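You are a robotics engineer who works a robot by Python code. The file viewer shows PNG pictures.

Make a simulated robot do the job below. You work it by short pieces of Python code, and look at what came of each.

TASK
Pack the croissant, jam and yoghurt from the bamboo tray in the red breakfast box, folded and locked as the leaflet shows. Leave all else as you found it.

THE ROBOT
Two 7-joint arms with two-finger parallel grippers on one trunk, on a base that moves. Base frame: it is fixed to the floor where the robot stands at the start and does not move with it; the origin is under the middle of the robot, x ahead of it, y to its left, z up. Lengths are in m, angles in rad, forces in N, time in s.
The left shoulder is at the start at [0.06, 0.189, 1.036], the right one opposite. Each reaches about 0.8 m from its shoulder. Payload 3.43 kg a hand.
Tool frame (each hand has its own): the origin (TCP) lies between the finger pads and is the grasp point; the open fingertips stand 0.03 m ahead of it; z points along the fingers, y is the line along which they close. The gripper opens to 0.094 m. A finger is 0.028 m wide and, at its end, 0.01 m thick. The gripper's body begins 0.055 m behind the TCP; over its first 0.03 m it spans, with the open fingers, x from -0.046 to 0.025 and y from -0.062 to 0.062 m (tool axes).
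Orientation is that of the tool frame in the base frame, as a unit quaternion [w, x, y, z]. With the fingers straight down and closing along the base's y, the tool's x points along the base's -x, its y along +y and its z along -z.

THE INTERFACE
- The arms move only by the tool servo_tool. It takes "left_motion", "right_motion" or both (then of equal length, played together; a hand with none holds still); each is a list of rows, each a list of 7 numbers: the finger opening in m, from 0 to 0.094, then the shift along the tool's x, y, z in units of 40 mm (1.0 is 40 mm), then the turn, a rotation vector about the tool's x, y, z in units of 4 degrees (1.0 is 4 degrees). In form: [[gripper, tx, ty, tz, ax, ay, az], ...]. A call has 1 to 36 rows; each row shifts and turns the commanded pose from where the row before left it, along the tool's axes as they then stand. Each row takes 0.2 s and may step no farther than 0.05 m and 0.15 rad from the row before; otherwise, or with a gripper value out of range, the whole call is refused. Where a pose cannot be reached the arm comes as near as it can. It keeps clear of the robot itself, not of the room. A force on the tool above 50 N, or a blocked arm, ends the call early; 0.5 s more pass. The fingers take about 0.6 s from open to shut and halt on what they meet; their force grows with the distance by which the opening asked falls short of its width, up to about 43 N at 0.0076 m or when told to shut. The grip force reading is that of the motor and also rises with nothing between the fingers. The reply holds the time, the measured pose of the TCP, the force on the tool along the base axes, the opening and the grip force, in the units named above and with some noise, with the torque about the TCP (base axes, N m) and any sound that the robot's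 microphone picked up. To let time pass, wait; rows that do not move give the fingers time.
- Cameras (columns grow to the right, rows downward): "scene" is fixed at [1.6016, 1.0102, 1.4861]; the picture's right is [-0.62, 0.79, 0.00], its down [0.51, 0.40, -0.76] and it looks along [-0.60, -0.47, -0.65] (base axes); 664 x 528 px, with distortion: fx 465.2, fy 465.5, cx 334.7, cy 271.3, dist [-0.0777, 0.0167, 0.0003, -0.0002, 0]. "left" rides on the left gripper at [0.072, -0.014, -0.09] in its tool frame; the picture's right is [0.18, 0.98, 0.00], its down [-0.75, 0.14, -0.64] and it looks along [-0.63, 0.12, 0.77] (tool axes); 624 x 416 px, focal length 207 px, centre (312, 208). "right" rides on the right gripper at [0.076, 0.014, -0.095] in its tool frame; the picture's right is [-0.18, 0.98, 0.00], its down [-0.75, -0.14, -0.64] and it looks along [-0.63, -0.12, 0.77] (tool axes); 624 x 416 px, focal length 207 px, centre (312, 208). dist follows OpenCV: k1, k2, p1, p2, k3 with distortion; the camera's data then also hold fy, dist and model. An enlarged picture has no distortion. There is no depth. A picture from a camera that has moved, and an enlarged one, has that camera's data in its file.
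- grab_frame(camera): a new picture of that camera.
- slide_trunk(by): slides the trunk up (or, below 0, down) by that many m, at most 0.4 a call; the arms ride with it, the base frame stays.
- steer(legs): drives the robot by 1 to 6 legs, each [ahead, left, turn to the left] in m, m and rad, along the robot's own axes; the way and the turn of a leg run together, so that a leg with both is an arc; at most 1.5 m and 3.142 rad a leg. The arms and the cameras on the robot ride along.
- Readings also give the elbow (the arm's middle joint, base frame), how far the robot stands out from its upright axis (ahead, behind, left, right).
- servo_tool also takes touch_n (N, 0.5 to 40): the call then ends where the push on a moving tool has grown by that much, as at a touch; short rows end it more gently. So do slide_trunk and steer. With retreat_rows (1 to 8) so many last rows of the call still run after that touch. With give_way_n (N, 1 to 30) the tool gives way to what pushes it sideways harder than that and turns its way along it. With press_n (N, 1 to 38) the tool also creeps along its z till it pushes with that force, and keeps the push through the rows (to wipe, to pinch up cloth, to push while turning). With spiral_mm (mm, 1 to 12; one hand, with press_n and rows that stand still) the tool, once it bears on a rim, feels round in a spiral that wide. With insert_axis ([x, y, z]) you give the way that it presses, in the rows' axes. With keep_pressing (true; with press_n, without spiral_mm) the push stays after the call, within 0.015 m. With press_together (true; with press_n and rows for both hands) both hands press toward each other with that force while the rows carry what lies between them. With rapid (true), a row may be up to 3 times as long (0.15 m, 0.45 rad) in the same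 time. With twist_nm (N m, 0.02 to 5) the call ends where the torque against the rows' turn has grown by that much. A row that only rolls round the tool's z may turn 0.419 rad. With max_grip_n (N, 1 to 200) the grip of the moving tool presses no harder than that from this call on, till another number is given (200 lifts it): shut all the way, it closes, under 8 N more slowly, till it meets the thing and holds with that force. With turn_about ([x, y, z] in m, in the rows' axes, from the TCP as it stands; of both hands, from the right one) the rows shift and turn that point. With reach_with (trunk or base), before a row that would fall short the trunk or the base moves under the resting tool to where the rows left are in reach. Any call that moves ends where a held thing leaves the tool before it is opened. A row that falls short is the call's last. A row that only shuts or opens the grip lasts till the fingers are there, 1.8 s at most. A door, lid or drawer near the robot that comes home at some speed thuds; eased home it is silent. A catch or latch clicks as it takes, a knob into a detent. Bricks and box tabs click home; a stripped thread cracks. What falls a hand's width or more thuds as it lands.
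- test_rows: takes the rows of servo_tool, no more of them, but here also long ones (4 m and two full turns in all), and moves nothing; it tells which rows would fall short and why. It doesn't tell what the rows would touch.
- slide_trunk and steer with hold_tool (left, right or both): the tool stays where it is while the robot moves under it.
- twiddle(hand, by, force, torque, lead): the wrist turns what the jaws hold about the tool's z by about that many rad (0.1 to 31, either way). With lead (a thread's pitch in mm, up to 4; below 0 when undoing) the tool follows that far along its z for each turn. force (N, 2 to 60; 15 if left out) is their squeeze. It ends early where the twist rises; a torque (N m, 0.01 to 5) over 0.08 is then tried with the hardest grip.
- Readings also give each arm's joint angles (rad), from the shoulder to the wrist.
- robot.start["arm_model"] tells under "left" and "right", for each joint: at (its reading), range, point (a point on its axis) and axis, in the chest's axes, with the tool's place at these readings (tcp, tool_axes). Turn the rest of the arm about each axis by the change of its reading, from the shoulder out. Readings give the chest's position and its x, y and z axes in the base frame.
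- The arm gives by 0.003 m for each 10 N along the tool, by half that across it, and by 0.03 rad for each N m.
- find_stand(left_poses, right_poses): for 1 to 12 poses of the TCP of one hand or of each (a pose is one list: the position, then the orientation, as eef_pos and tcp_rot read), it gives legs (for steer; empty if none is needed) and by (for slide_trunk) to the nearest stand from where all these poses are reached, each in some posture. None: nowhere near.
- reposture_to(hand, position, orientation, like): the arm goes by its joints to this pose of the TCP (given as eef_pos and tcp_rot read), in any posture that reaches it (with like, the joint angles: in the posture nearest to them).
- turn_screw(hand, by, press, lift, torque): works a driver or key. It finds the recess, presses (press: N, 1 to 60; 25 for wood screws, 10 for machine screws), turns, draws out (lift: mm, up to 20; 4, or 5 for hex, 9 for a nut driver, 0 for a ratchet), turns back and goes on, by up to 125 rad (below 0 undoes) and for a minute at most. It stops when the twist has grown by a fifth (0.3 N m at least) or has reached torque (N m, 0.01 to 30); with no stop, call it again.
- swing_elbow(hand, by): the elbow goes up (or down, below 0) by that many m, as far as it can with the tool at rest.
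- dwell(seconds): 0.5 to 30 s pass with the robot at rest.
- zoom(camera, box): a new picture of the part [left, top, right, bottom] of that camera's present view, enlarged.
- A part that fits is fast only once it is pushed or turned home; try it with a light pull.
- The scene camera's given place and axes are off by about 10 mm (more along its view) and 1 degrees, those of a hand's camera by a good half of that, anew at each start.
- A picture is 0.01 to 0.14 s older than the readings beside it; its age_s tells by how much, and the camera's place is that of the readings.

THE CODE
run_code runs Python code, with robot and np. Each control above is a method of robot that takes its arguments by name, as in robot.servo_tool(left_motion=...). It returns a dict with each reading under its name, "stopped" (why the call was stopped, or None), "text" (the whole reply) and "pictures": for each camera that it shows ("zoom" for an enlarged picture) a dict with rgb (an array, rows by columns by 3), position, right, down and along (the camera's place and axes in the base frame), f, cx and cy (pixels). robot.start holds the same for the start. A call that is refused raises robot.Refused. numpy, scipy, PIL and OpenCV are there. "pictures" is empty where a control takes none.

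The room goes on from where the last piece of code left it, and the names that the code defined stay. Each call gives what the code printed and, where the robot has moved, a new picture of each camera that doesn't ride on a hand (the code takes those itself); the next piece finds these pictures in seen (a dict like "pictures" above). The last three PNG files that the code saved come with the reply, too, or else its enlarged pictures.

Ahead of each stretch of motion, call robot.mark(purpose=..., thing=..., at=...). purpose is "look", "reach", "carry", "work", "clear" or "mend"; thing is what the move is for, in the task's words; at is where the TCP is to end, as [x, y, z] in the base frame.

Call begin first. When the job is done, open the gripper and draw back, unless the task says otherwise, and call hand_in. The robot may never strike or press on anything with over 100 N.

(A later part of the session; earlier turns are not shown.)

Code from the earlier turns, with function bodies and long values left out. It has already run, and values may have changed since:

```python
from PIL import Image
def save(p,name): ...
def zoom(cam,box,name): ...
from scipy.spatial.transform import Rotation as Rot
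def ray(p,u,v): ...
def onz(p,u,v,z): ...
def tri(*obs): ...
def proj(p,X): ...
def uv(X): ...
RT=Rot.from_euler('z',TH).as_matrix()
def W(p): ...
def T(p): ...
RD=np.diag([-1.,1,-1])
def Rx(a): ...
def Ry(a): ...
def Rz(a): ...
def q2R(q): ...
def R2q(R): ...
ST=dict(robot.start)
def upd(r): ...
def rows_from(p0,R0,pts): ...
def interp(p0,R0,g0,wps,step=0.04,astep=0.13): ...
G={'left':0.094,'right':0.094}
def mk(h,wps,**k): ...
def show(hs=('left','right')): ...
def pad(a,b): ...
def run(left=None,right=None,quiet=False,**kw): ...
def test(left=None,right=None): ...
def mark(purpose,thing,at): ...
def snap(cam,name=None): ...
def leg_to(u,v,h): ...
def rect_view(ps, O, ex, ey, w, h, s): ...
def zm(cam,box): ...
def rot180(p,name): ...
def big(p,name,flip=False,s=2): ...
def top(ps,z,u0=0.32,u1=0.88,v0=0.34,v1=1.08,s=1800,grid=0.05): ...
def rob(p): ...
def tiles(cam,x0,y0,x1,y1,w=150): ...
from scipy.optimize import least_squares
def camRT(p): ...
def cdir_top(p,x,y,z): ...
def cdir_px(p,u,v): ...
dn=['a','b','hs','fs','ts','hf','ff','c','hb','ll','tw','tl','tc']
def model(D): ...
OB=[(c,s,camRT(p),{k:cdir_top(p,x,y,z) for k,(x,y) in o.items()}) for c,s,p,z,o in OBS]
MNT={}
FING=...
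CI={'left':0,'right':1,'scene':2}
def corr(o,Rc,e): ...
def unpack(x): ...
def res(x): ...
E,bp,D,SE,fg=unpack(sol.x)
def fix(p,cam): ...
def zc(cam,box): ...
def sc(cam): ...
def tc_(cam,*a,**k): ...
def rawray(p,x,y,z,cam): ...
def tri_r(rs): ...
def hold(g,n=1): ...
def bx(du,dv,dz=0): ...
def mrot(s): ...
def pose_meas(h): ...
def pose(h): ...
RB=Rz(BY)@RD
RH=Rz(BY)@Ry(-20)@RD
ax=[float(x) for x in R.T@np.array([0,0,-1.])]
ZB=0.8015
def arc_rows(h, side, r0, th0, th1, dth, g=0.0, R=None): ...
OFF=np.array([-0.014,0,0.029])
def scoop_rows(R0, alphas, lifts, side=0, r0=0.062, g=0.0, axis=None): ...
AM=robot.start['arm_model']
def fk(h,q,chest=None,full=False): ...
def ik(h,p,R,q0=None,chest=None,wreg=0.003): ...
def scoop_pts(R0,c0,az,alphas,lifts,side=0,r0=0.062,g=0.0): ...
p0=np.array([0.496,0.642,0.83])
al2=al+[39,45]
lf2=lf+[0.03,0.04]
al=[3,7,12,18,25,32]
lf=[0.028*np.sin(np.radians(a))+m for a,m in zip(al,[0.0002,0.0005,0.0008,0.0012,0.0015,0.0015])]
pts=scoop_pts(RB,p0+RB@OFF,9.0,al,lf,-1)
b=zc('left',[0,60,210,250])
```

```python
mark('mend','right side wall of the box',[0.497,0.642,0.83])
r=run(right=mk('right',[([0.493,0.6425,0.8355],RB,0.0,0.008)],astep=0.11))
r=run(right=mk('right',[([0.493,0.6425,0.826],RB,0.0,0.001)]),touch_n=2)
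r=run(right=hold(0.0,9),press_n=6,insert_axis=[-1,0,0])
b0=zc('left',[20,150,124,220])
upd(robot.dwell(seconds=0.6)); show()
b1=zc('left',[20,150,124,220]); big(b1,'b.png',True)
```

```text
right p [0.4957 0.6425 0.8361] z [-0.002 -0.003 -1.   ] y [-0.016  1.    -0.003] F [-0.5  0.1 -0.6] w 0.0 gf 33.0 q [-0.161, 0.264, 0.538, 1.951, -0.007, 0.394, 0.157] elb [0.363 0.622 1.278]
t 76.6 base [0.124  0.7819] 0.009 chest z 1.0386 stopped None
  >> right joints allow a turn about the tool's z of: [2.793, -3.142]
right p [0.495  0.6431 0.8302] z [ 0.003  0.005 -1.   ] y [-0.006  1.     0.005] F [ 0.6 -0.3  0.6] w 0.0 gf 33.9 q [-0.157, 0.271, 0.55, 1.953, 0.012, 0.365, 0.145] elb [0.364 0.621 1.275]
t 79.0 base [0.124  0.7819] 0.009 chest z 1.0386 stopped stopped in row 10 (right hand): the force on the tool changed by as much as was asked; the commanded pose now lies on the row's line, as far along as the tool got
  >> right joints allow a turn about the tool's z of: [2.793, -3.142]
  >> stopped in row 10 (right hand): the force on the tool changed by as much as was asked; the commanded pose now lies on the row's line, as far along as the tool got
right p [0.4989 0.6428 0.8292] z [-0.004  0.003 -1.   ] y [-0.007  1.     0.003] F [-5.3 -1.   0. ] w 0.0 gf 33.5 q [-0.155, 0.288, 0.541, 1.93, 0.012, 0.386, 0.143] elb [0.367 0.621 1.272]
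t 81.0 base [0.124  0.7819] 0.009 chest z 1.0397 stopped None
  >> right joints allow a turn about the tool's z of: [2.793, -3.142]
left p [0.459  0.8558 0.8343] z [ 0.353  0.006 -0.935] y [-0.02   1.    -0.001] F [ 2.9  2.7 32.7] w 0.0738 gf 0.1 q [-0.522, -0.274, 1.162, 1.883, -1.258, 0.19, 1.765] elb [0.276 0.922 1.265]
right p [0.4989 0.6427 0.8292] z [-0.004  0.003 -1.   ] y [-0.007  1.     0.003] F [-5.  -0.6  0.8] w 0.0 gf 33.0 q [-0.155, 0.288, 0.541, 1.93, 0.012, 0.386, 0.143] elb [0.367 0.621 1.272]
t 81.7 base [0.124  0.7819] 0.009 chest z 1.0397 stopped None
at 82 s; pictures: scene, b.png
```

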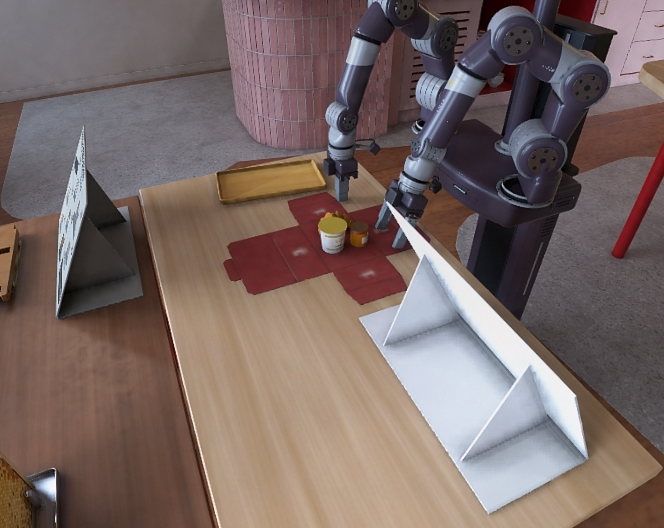

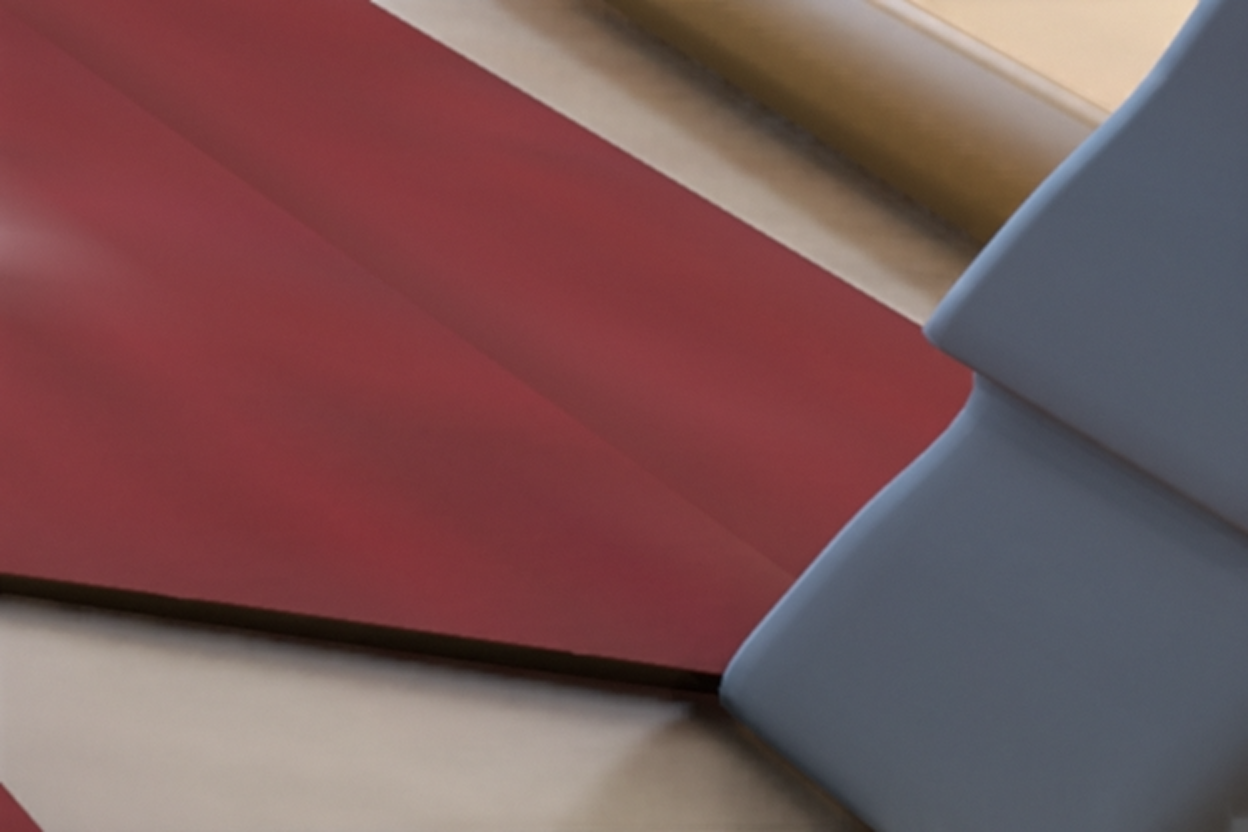

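```python
mark('work','right side wall of the box',[0.499,0.643,0.833])
ims=[b1['rgb'][::-1,::-1]]
for i in range(3):
    r=run(right=[[0,0,0,-0.001/0.04,0,0,0]]+hold(0.0,2))
    ims.append(zc('left',[20,150,124,220])['rgb'][::-1,::-1])
    if T(ST['right_contact_force'])[0]>-2: break
while len(ims)<4: ims.append(ims[-1]*0)
Image.fromarray(np.vstack([np.hstack(ims[:2]),np.hstack(ims[2:])]).astype(np.uint8)).save('a.png')
```

```text
right p [0.4984 0.6422 0.8309] z [-0.005  0.003 -1.   ] y [-0.007  1.     0.003] F [-4.9 -1.2 -0.3] w 0.0 gf 33.6 q [-0.155, 0.288, 0.541, 1.932, 0.012, 0.389, 0.143] elb [0.37  0.621 1.275]
t 82.3 base [0.124  0.7819] 0.009 chest z 1.0397 stopped None
  >> right joints allow a turn about the tool's z of: [2.793, -3.142]
right p [0.4979 0.642  0.8298] z [-0.008  0.004 -1.   ] y [-0.006  1.     0.004] F [-7.1  1.  -0.1] w 0.0 gf 33.6 q [-0.154, 0.288, 0.539, 1.929, 0.016, 0.393, 0.138] elb [0.37  0.621 1.275]
t 83.0 base [0.1239 0.7819] 0.009 chest z 1.0397 stopped None
  >> right joints allow a turn about the tool's z of: [2.793, -3.142]
right p [0.4991 0.6431 0.8329] z [-0.005  0.004 -1.   ] y [-0.004  1.     0.004] F [-6.4 -0.5  0.2] w 0.0 gf 33.4 q [-0.155, 0.284, 0.538, 1.93, 0.014, 0.394, 0.143] elb [0.37  0.621 1.275]
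t 83.7 base [0.124  0.7819] 0.009 chest z 1.0397 stopped None
  >> right joints allow a turn about the tool's z of: [2.793, -3.142]
at 84 s; pictures: scene, a.png
```

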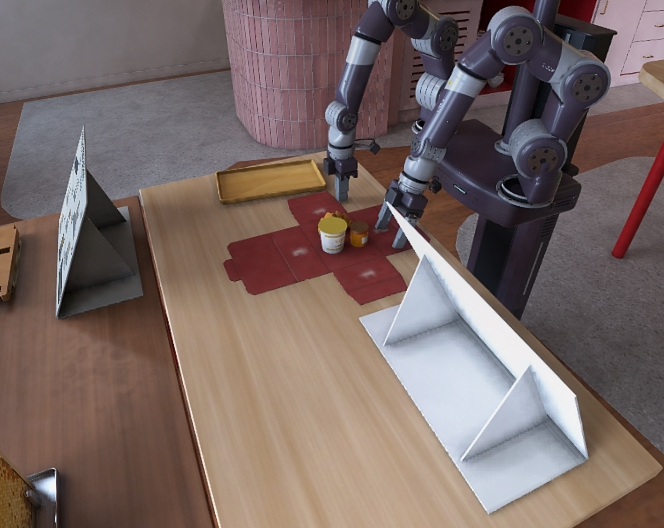

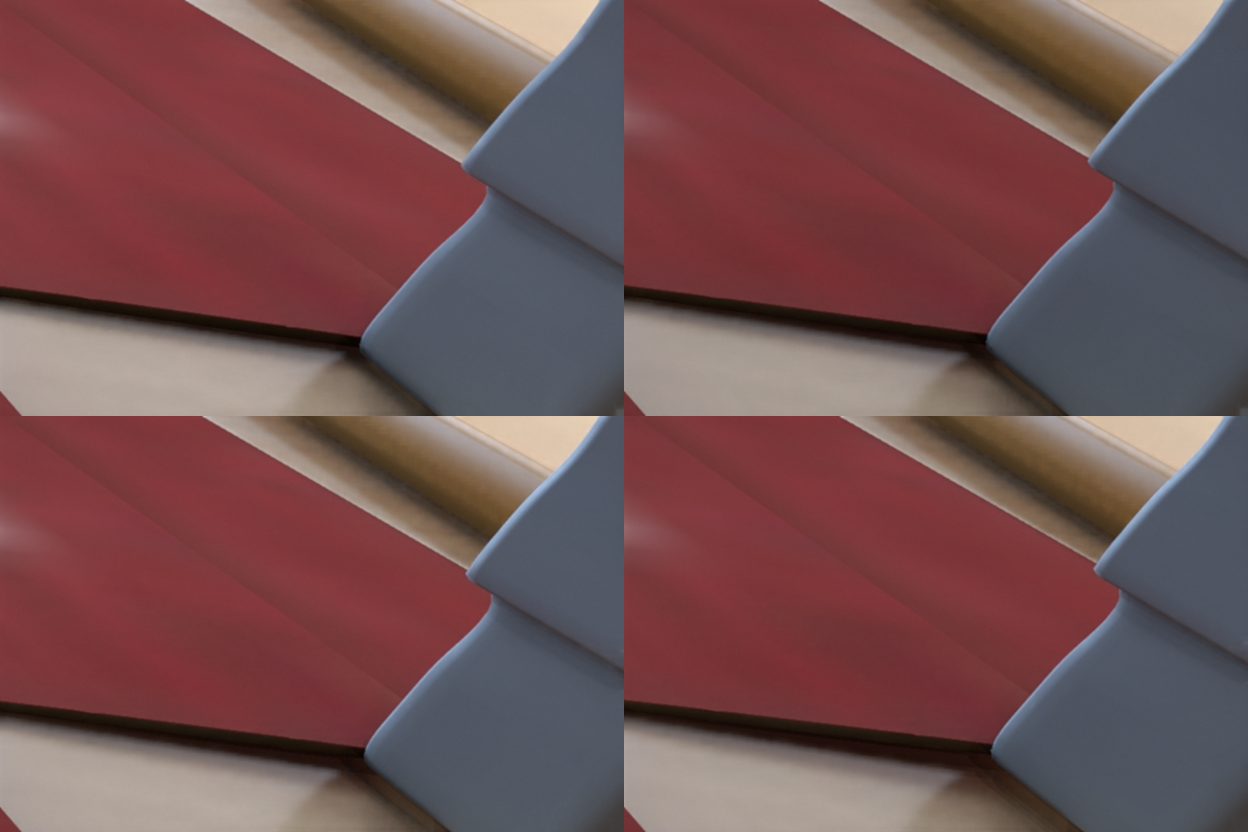

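```python
mark('work','right side wall of the box',[0.499,0.652,0.864])
r=run(right=arc_rows('right',-1,0.068,2.5,8,1.9)+arc_rows('right',-1,0.068,8,30,3.7)+hold(0.0,2))
b=zc('left',[0,60,210,250]); big(b,'b.png',True)
save(sc('right'),'r.png')
```

```text
right p [0.5015 0.6516 0.8634] z [ 0.004  0.005 -1.   ] y [-0.004  1.     0.005] F [-0.1  0.5  0. ] w 0.0 gf 33.5 q [-0.182, 0.218, 0.492, 1.948, 0.01, 0.48, 0.173] elb [0.347 0.621 1.292]
t 86.0 base [0.124  0.7819] 0.009 chest z 1.0397 stopped None
  >> right joints allow a turn about the tool's z of: [2.793, -3.142]
at 86 s; pictures: scene, b.png, r.png
```

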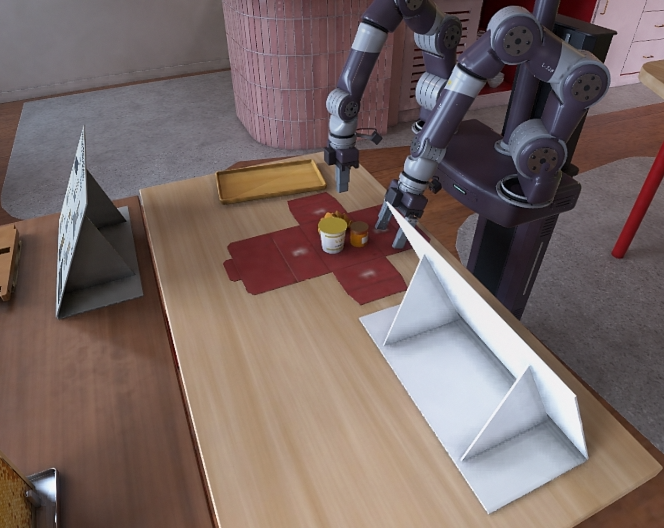

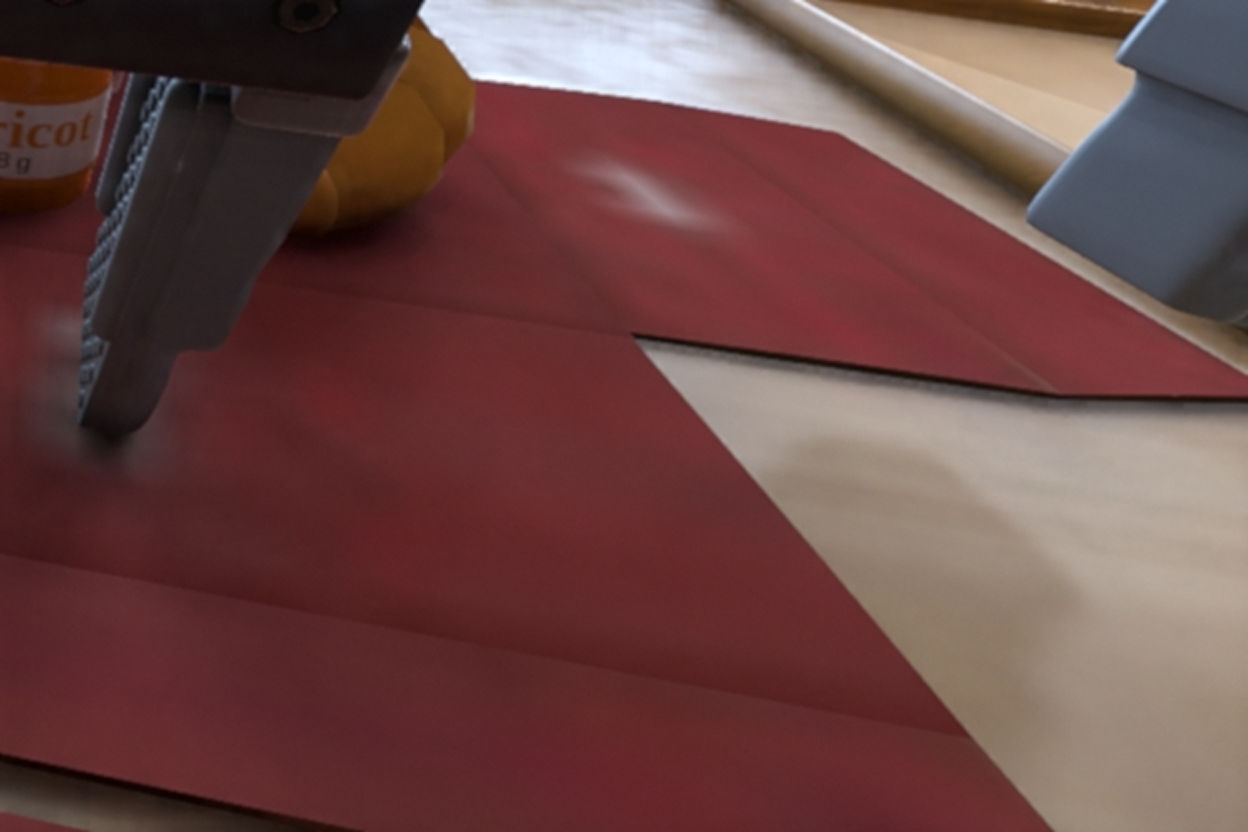

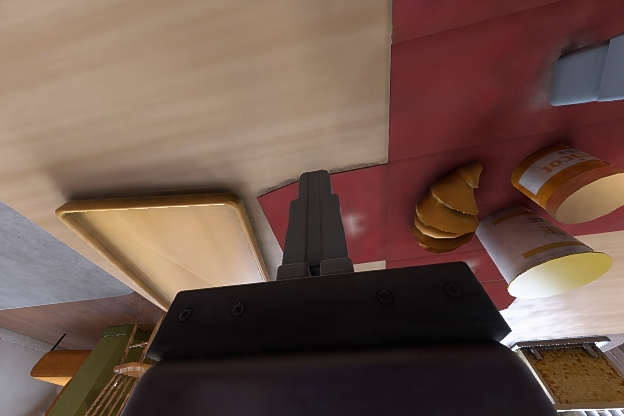

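```python
OB2=[(c,i,rt,ob) for i,(c,s,rt,ob) in enumerate(OB)]
def unpack2(x): return x[:18].reshape(3,6),x[18:22],x[22:35],x[35:38],x[38:].reshape(-1,6)
def res2(x):
    E,bp,D,fg,PE=unpack2(x); M=model(D); r=[]
    for c,s,(o,Rc),ob in OB2:
        o,Rc=corr(o,Rc,E[CI[c]]); o,Rc=corr(o,Rc,PE[s])
        for k,d in ob.items():
            X=W(np.r_[bp[:2],bp[3]]+Rz(np.degrees(bp[2]))@np.r_[M[k],0]); q=Rc.T@(X-o); dist=np.linalg.norm(q)
            r+=list((q/dist-d)*dist/0.0006)
    for h in FING:
        o,Rc=corr(*MNT[h],E[CI[h]])
        for sx,sy,d in FING[h]:
            q=Rc.T@(np.array([sx*fg[0],sy*fg[1],fg[2]])-o); dist=np.linalg.norm(q); r+=list((q/dist-d)*dist/0.0003)
    for i in(0,1): r+=list(E[i][:3]/0.008)+list(E[i][3:]/0.008)
    r+=list(E[2][:3]/0.012)+list(E[2][3:]/0.015)
    r+=list((PE/np.array([0.0012]*3+[0.002]*3)).ravel())
    r+=[(fg[0]-0.0135)/0.001,(fg[1]-0.047)/0.0005,(fg[2]-0.03)/0.001,(bp[3]-0.8015)/0.0005]
    return np.array(r)
sol=least_squares(res2,np.r_[E.ravel(),bp,D,fg,np.zeros(6*len(OB2))],x_scale=0.001); E2,bp2,D2,fg2,PE=unpack2(sol.x)
print('cost',sol.cost);print(E2);print(bp2);print(dict(zip(dn,[float(x) for x in D2.round(4)])),fg2)
ECAM={c:E2[i].copy() for c,i in CI.items()}; ECAM['scene']=ECAM['scene']+PE[2]
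DIM=dict(zip(dn,D2))
Sf=[zc('scene',[x,y,x+120,y+95]) for x in(200,300,340) for y in(140,220)]
Image.fromarray(top(Sf,ZB)).save('a.png')
Lf=tc_('left',0,0,624,210,w=210)
Image.fromarray(top(Lf,ZB,0.33,0.56,0.66,1.0,4000,0.02)).save('b.png')
```

```text
cost 32.6131240969895
[[-0.0023  0.0031 -0.0187  0.0033  0.0007  0.0002]
 [-0.0026 -0.0071 -0.0014 -0.0034 -0.0062  0.0033]
 [-0.0111  0.0075  0.0005 -0.005  -0.0066 -0.0073]]
[0.5768 0.8118 0.0124 0.8013]
{'a': 0.0693, 'b': 0.1002, 'hs': 0.0753, 'fs': 0.0447, 'ts': 0.0582, 'hf': 0.0781, 'ff': 0.0556, 'c': 0.0117, 'hb': 0.0801, 'll': 0.1106, 'tw': 0.0401, 'tl': 0.024, 'tc': 0.0086} [0.0136 0.0474 0.0293]
at 86 s; pictures: a.png, b.png
```

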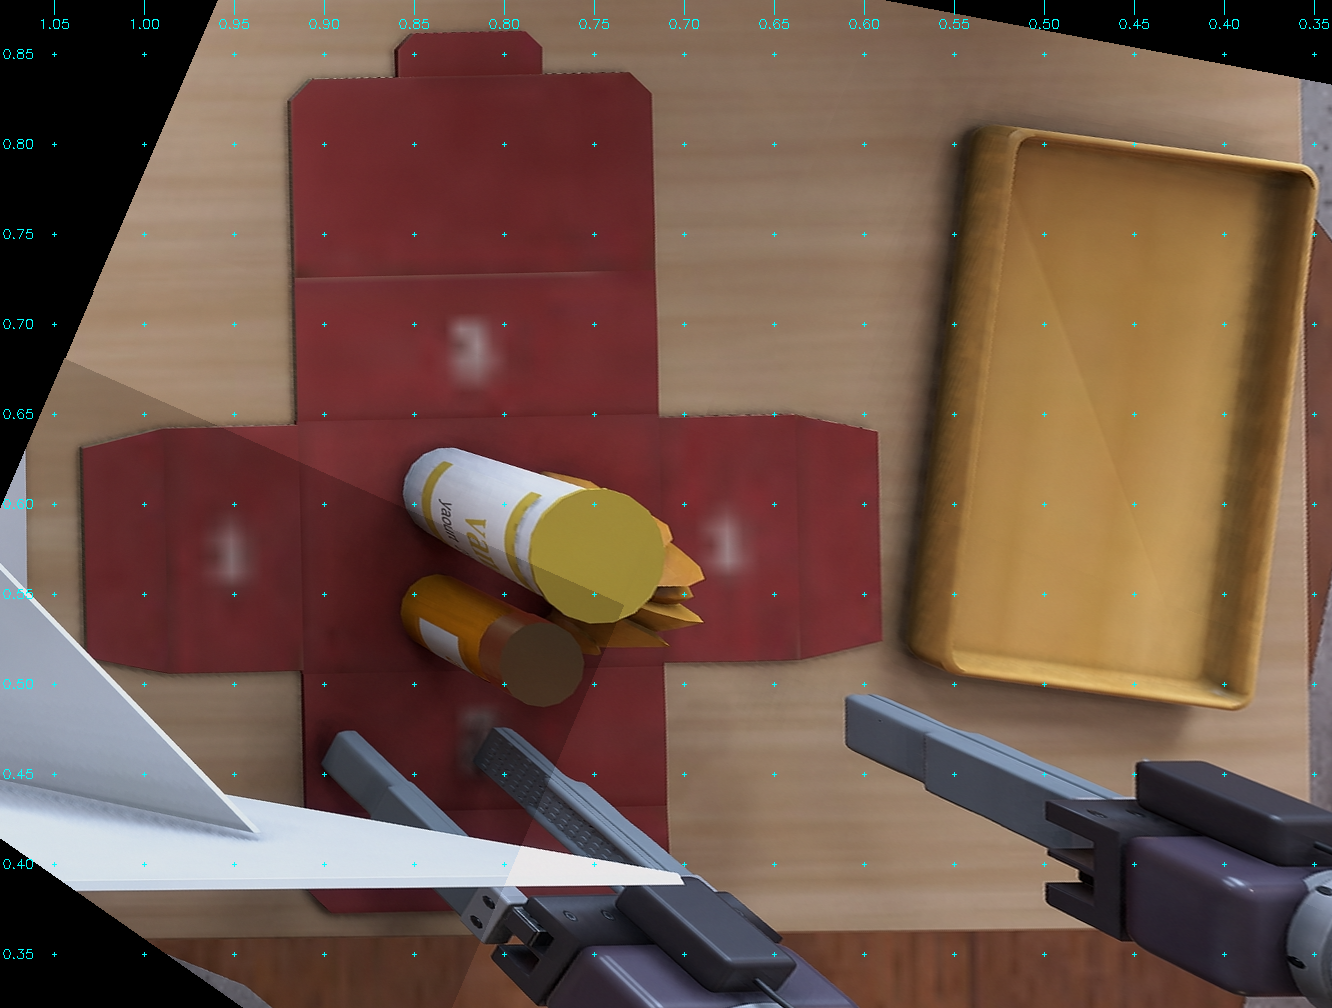

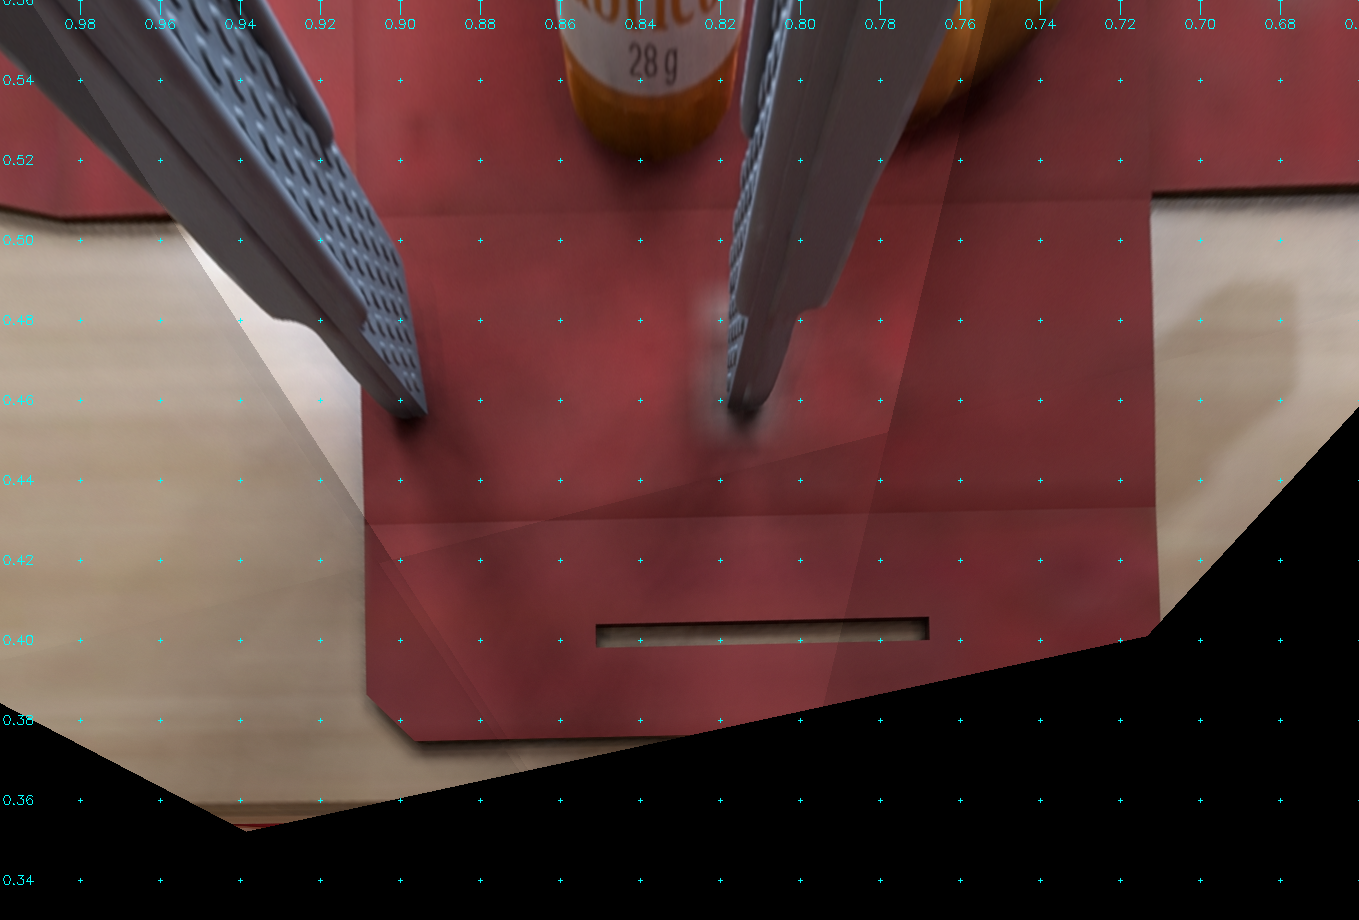

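```python
A_,B_,HS,FS=DIM['a'],DIM['b'],DIM['hs'],DIM['fs']
def flap_pose(C,yaw,s,th,ps,du,d=0.023,phi=12,dn_=0.0):
    # C: base centre at mid thickness; s=-1 right, +1 left
    er=lambda t:np.array([0,s*np.cos(np.radians(t)),np.sin(np.radians(t))])
    ef=er(th+ps); nn=er(th+ps+90)
    p=np.array([du,s*B_,0])+HS*er(th)+d*ef+dn_*nn
    f=np.radians(phi); U=np.array([1.,0,0])
    z=np.cos(f)*U-np.sin(f)*ef; x=-ef*np.cos(f)-U*np.sin(f); y=np.cross(z,x)
    return C+Rz(yaw)@p,Rz(yaw)@np.stack([x,y,z],1)
Cp=np.array([0.402,0.812,0.8008])
for ur,cz in((-0.2,1.04),(-0.24,1.04)):
  for h,s in(('right',-1),('left',1)):
    q=np.array([0,0.3,0.8,1.8,0,-1.2,0.]); print(h,ur)
    for th,ps in((0,0),(45,0),(90,0),(110,0),(90,45),(90,90)):
        p,R=flap_pose(Cp,0.7,s,th,ps,-0.078)
        q,e=ik(h,p,R,q,chest=[ur,0.80,cz]); P,Q,J=fk(h,q,[ur,0.80,cz],True)
        print(th,ps,p.round(3),q.round(2),round(e,4),'cam',(p+R@MNT[h][0]).round(3),'wrist',J[5].round(3))
```

```text
right -0.2
0 0 [0.326 0.613 0.801] [ 0.16  0.9   0.87  1.5  -0.38 -1.7   1.52] 0.0001 cam [0.217 0.666 0.815] wrist [0.126 0.568 0.801]
45 0 [0.326 0.641 0.87 ] [ 0.01  0.55  0.83  1.81 -0.17 -1.47  0.79] 0.0001 cam [0.217 0.689 0.842] wrist [0.126 0.609 0.9  ]
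90 0 [0.325 0.711 0.899] [-0.35  0.48  0.71  1.9   0.35 -1.31 -0.02] 0.0001 cam [0.216 0.724 0.844] wrist [0.125 0.708 0.942]
110 0 [0.325 0.744 0.893] [-0.5   0.56  0.65  1.85  0.58 -1.3  -0.41] 0.0 cam [0.216 0.738 0.837] wrist [0.124 0.757 0.933]
90 45 [0.325 0.727 0.892] [-0.5   0.61  0.63  1.85  0.64 -1.38 -0.83] 0.0 cam [0.217 0.697 0.844] wrist [0.124 0.755 0.922]
90 90 [0.325 0.734 0.876] [-0.55  0.8   0.59  1.76  0.75 -1.57 -1.57] 0.0 cam [0.217 0.678 0.862] wrist [0.124 0.774 0.876]
left -0.2
0 0 [0.322 1.009 0.801] [ 0.23  0.9   0.87  1.52 -0.43 -1.7   1.51] 0.0001 cam [0.219 0.956 0.815] wrist [0.121 1.049 0.801]
45 0 [0.322 0.981 0.87 ] [ 0.08  0.55  0.83  1.82 -0.21 -1.48  0.78] 0.0001 cam [0.22  0.933 0.844] wrist [0.121 1.008 0.9  ]
90 0 [0.323 0.911 0.899] [-0.29  0.46  0.72  1.93  0.31 -1.33 -0.01] 0.0001 cam [0.22  0.896 0.847] wrist [0.122 0.909 0.942]
110 0 [0.323 0.878 0.893] [-0.45  0.54  0.67  1.88  0.54 -1.32 -0.39] 0.0 cam [0.22  0.881 0.84 ] wrist [0.123 0.861 0.933]
90 45 [0.323 0.895 0.892] [-0.44  0.59  0.65  1.88  0.61 -1.4  -0.81] 0.0 cam [0.22  0.92  0.846] wrist [0.123 0.862 0.922]
90 90 [0.323 0.888 0.876] [-0.5   0.78  0.61  1.78  0.72 -1.59 -1.55] 0.0 cam [0.219 0.939 0.862] wrist [0.123 0.843 0.876]
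right -0.24
0 0 [0.326 0.613 0.801] [ 0.14  0.95  0.78  1.42 -0.36 -1.59  1.56] 0.0001 cam [0.217 0.666 0.815] wrist [0.126 0.568 0.801]
45 0 [0.326 0.641 0.87 ] [ 0.01  0.61  0.76  1.7  -0.17 -1.35  0.81] 0.0001 cam [0.217 0.689 0.842] wrist [0.126 0.609 0.9  ]
90 0 [0.325 0.711 0.899] [-0.31  0.54  0.65  1.78  0.31 -1.2  -0.05] 0.0001 cam [0.216 0.724 0.844] wrist [0.125 0.708 0.942]
110 0 [0.325 0.744 0.893] [-0.45  0.62  0.6   1.73  0.53 -1.21 -0.46] 0.0 cam [0.216 0.738 0.837] wrist [0.124 0.757 0.933]
90 45 [0.325 0.727 0.892] [-0.44  0.67  0.58  1.74  0.6  -1.29 -0.89] 0.0 cam [0.217 0.697 0.844] wrist [0.124 0.755 0.922]
90 90 [0.325 0.734 0.876] [-0.49  0.85  0.54  1.64  0.69 -1.48 -1.64] 0.0 cam [0.217 0.678 0.862] wrist [0.124 0.774 0.876]
left -0.24
0 0 [0.322 1.009 0.801] [ 0.2   0.95  0.78  1.43 -0.4  -1.6   1.56] 0.0001 cam [0.219 0.956 0.815] wrist [0.121 1.049 0.801]
45 0 [0.322 0.981 0.87 ] [ 0.07  0.61  0.76  1.71 -0.21 -1.37  0.81] 0.0001 cam [0.22  0.933 0.844] wrist [0.121 1.008 0.9  ]
90 0 [0.323 0.911 0.899] [-0.26  0.53  0.66  1.81  0.28 -1.22 -0.04] 0.0001 cam [0.22  0.896 0.847] wrist [0.122 0.909 0.942]
110 0 [0.323 0.878 0.893] [-0.4   0.6   0.61  1.76  0.5  -1.23 -0.44] 0.0 cam [0.22  0.881 0.84 ] wrist [0.123 0.861 0.933]
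90 45 [0.323 0.895 0.892] [-0.39  0.65  0.6   1.76  0.57 -1.31 -0.87] 0.0 cam [0.22  0.92  0.846] wrist [0.123 0.862 0.922]
90 90 [0.323 0.888 0.876] [-0.44  0.83  0.56  1.67  0.67 -1.5  -1.62] 0.0 cam [0.219 0.939 0.862] wrist [0.123 0.843 0.876]
at 86 s; pictures: none, as the robot has not moved
```

```python
BY=np.degrees(0.0124); RB=Rz(BY)@RD
mark('reach','box blank, rear edges of the side panels',[0.667,0.68,0.83])
ml=mk('left',[([0.458,0.862,0.865],RH,0.074,0.016),([0.50,0.93,0.89],Rz(BY)@Ry(-18)@RD,0.05,0.03),([0.63,0.95,0.875],Rz(BY)@Ry(-3)@RD,0.01,0.035),([0.664,0.95,0.84],RB,0.0,0.02)])
mr=mk('right',[([0.62,0.675,0.875],RB,0.0,0.016),([0.6675,0.68,0.84],RB,0.0,0.015)])
test(ml,mr)
r=run(ml,mr)
for h,uu,vv in(('left',0.664,0.95),('right',0.6675,0.68)):
    r=run(**{h:mk(h,[([uu,vv,0.834],RB,0.0,0.003),([uu,vv,0.825],RB,0.0,0.0015)])},touch_n=2)
    r=run(**{h:hold(0.0,3)},press_n=3,keep_pressing=True)
save(sc('left'),'l.png'); save(sc('right'),'r.png')
```

```text
every row is in reach
left p [0.6655 0.9496 0.8304] z [-0.012  0.    -1.   ] y [0.001 1.    0.   ] F [-2.1 -0.5  7.7] w 0.0 gf 22.8 q [-0.047, 1.047, -0.291, 1.635, 0.002, 0.761, 0.042] elb [0.455 0.958 1.211]
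right p [0.6656 0.6815 0.8392] z [-0.004 -0.005 -1.   ] y [-0.015  1.    -0.005] F [-0.7 -0.   0.5] w 0.0 gf 32.5 q [-0.183, 0.775, 0.265, 1.276, -0.003, 0.831, 0.178] elb [0.448 0.643 1.205]
t 90.1 base [0.124  0.7819] 0.009 chest z 1.0387 stopped None
  >> left joints allow a turn about the tool's z of: [2.967, -2.967]
  >> right joints allow a turn about the tool's z of: [2.793, -3.142]
left p [0.6645 0.9489 0.83  ] z [ 0.002  0.003 -1.   ] y [-0.01   1.     0.003] F [-0.2  0.6 -1.1] w 0.0 gf 22.5 q [-0.047, 1.03, -0.286, 1.662, -0.003, 0.731, 0.056] elb [0.454 0.956 1.215]
t 91.1 base [0.124  0.7819] 0.009 chest z 1.0394 stopped stopped in row 3 (left hand): the force on the tool changed by as much as was asked; the commanded pose now lies on the row's line, as far along as the tool got
  >> left joints allow a turn about the tool's z of: [2.967, -2.967]
  >> stopped in row 3 (left hand): the force on the tool changed by as much as was asked; the commanded pose now lies on the row's line, as far along as the tool got
left p [0.662  0.9501 0.8304] z [ 0.002  0.003 -1.   ] y [-0.019  1.     0.003] F [1.3 2.  4.1] w 0.0 gf 23.5 q [-0.049, 1.031, -0.286, 1.662, -0.005, 0.731, 0.066] elb [0.455 0.956 1.213]
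t 91.8 base [0.124 0.782] 0.009 chest z 1.0396 stopped None
  >> left joints allow a turn about the tool's z of: [2.967, -2.967]
right p [0.6693 0.6799 0.8304] z [-0.005  0.005 -1.   ] y [-0.014  1.     0.005] F [-0.1  0.3 -0.2] w 0.0 gf 33.0 q [-0.176, 0.792, 0.271, 1.267, 0.005, 0.813, 0.162] elb [0.453 0.64  1.199]
t 93.6 base [0.124  0.7819] 0.009 chest z 1.0394 stopped stopped in row 6 (right hand): the force on the tool changed by as much as was asked; the commanded pose now lies on the row's line, as far along as the tool got
  >> right joints allow a turn about the tool's z of: [2.793, -3.142]
  >> stopped in row 6 (right hand): the force on the tool changed by as much as was asked; the commanded pose now lies on the row's line, as far along as the tool got
right p [0.667  0.6793 0.8306] z [-0.003  0.004 -1.   ] y [-0.014  1.     0.004] F [0.3 0.3 3.8] w 0.0 gf 33.4 q [-0.176, 0.791, 0.272, 1.269, 0.005, 0.808, 0.162] elb [0.453 0.64  1.199]
t 94.3 base [0.124  0.7819] 0.009 chest z 1.0396 stopped None
  >> right joints allow a turn about the tool's z of: [2.793, -3.142]
at 94 s; pictures: scene, l.png, r.png
```

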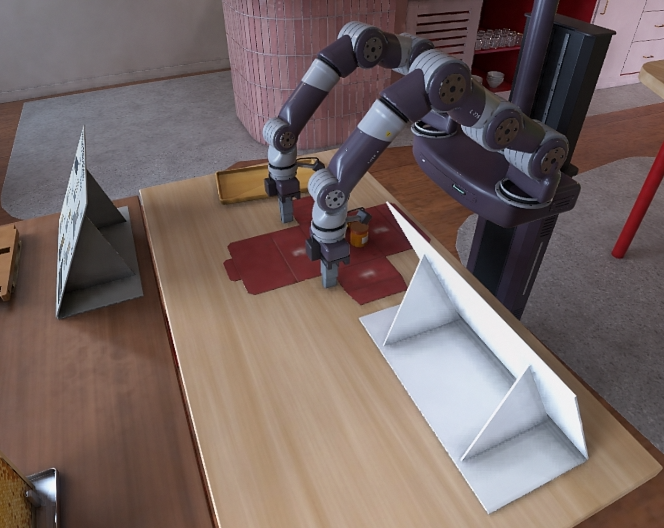

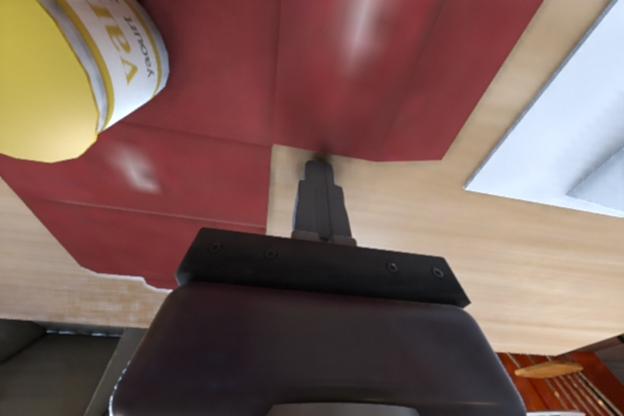

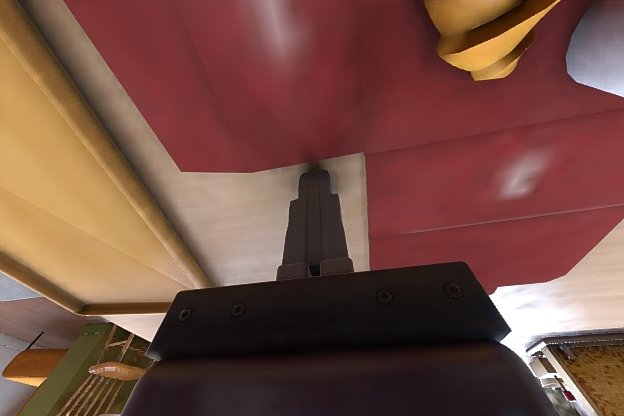

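```python
def cmd(h):
    p,R=pose(h); F=T(ST[h+'_contact_force'])
    if np.linalg.norm(F)>2:
        z=R[:,2]; Fa=z*(F@z); p=p-0.0003*Fa-0.00015*(F-Fa)
    return p,R
def mk(h,wps,**k):
    p0,R0=cmd(h); return rows_from(p0,R0,interp(p0,R0,G[h],wps,**k))
mark('work','draw the box blank to the table edge',[0.489,0.68,0.83])
r=upd(robot.steer(legs=[[-0.178,0,0]],touch_n=25)); show(); print([l for l in r['text'].split('\n') if not l.startswith(('left_','right_'))])
save(sc('left'),'l.png'); save(sc('right'),'r.png')
Sf=[zc('scene',[x,y,x+120,y+95]) for x in(250,330,400) for y in(140,220)]
Image.fromarray(top(Sf,ZB,0.16,0.72)).save('a.png')
```

```text
left p [0.4882 0.9472 0.8299] z [ 0.001  0.001 -1.   ] y [-0.014  1.     0.001] F [3.1 0.7 2.1] w 0.0 gf 23.0 q [-0.049, 1.03, -0.284, 1.662, -0.003, 0.73, 0.066] elb [0.278 0.956 1.217]
right p [0.4925 0.6787 0.8285] z [-0.     0.004 -1.   ] y [-0.013  1.     0.004] F [ 4.  -0.5  4.1] w 0.0 gf 33.1 q [-0.176, 0.792, 0.271, 1.265, 0.003, 0.808, 0.164] elb [0.275 0.64  1.196]
t 98.3 base [-0.0503  0.7811] 0.006 chest z 1.0385 stopped None
['t: 98.3', 'trunk travel left (down, up): [-0.611, 0.379]', 'robot x, y, heading: [0.3225, 0.7132, -0.483]', 'stands out: [0.591, 0.262, 0.258, 0.265]', 'chest position: [0.325, 0.7112, 1.0385]', 'chest axes: [[0.8837, -0.4681, -0.0025], [0.4681, 0.8837, -0.0002], [0.0023, -0.001, 1.0]]']
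at 98 s; pictures: scene, l.png, r.png, a.png
```

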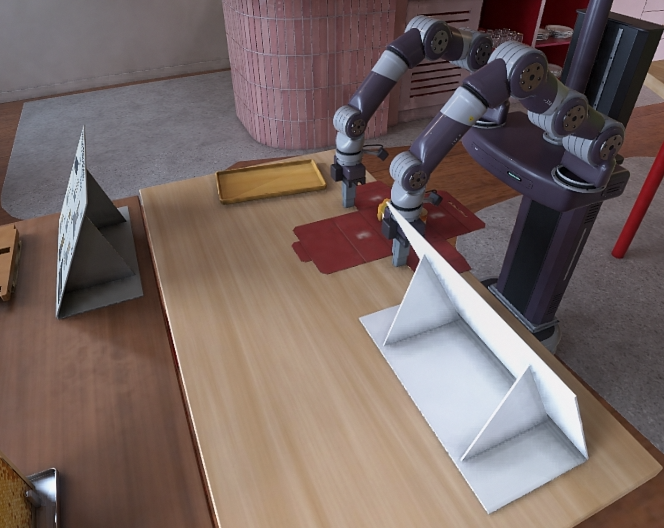

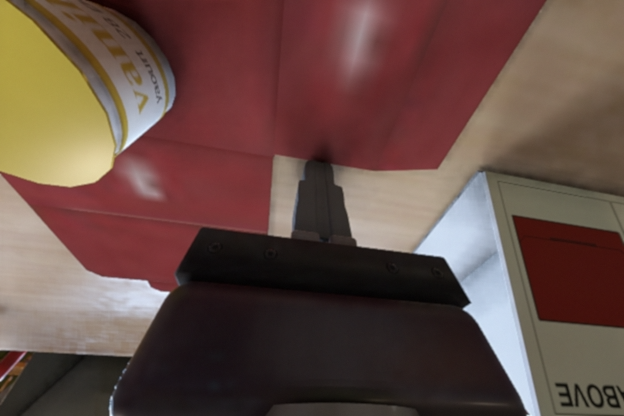

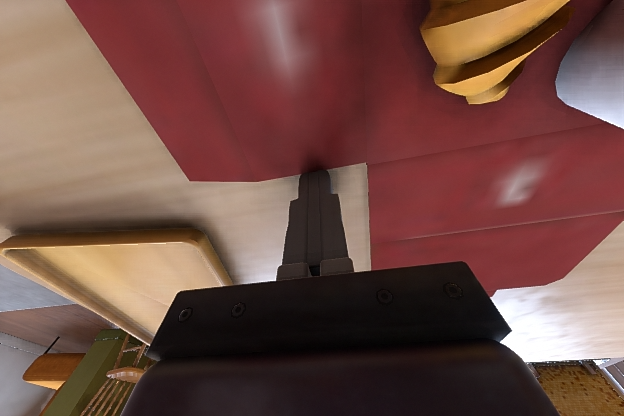

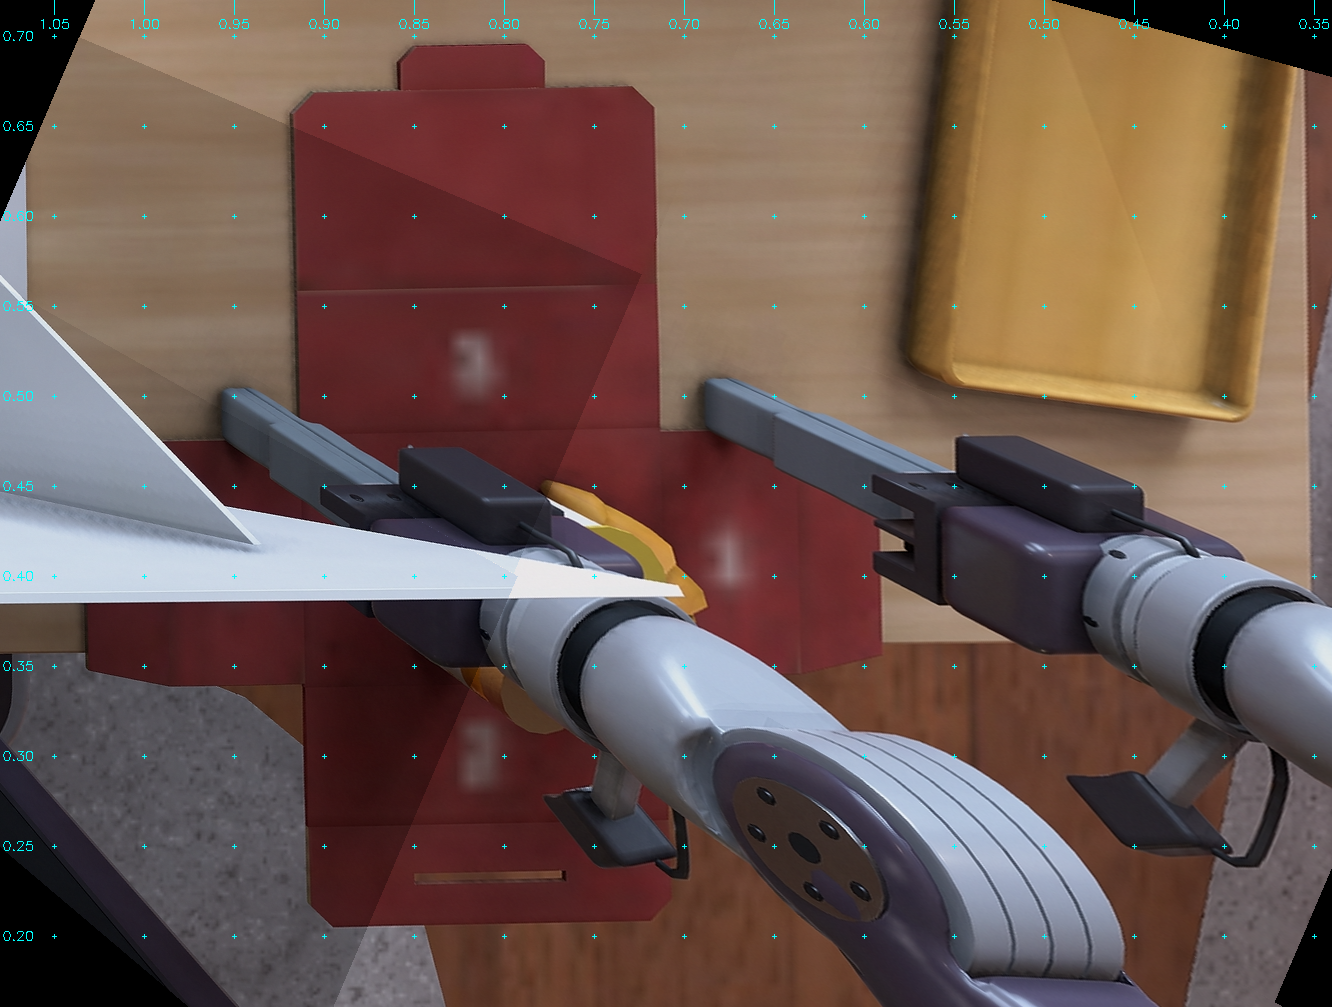

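```python
def rel(h,ds,g=None):
    p,R=cmd(h); g=G[h] if g is None else g
    return rows_from(np.zeros(3),R,[(np.array(d,float),R,g) for d in ds])
ml=rel('left',[(-0.003,0,0),(-0.006,0,0),(-0.009,0,0),(-0.009,0,0),(-0.007,0.001,0.008),(-0.007,0.008,0.03),(-0.007,0.018,0.055)])
mr=rel('right',[(-0.004,0,0),(-0.008,0,0),(-0.0115,0,0),(-0.0115,0,0),(-0.0095,-0.001,0.008),(-0.009,-0.012,0.03),(-0.009,-0.03,0.055)])
r=run(ml,mr)
mark('reach','side flaps of the box',[0.326,0.613,0.801])
r=upd(robot.steer(legs=[leg_to(-0.2,0.795,0.012)])); show()
Sf=[zc('scene',[x,y,x+120,y+95]) for x in(250,330,400) for y in(140,220)]
Image.fromarray(top(Sf,ZB,0.16,0.72,0.54,1.08)).save('a.png')
save(sc('left'),'l.png'); save(sc('right'),'r.png')
```

```text
left p [0.4797 0.9635 0.8878] z [-0.001  0.003 -1.   ] y [-0.015  1.     0.003] F [-0.8 -0.3 -0.1] w 0.0 gf 22.8 q [-0.016, 0.909, -0.305, 1.696, -0.003, 0.838, 0.031] elb [0.257 0.965 1.247]
right p [0.4827 0.6478 0.8854] z [ 0.001  0.002 -1.   ] y [-0.012  1.     0.002] F [-0.7  0.4  0.5] w 0.0 gf 33.0 q [-0.119, 0.651, 0.257, 1.347, 0.003, 0.883, 0.106] elb [0.252 0.62  1.235]
t 100.9 base [-0.0502  0.7811] 0.006 chest z 1.0385 stopped None
  >> left joints allow a turn about the tool's z of: [2.967, -2.967]
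  >> right joints allow a turn about the tool's z of: [2.793, -2.967]
left p [0.3245 0.9827 0.8891] z [ 0.001  0.003 -1.   ] y [-0.021  1.     0.003] F [ 0.1 -1.4  0.7] w 0.0 gf 22.4 q [-0.014, 0.906, -0.305, 1.7, -0.003, 0.838, 0.031] elb [0.1   0.985 1.248]
right p [0.3305 0.667  0.8862] z [ 0.002  0.001 -1.   ] y [-0.02   1.     0.001] F [ 0.6 -0.5  1.1] w 0.0 gf 33.5 q [-0.119, 0.651, 0.257, 1.347, 0.003, 0.883, 0.106] elb [0.099 0.637 1.236]
t 102.7 base [-0.1995  0.7969] 0.009 chest z 1.0398 stopped None
at 103 s; pictures: scene, a.png, l.png, r.png
```

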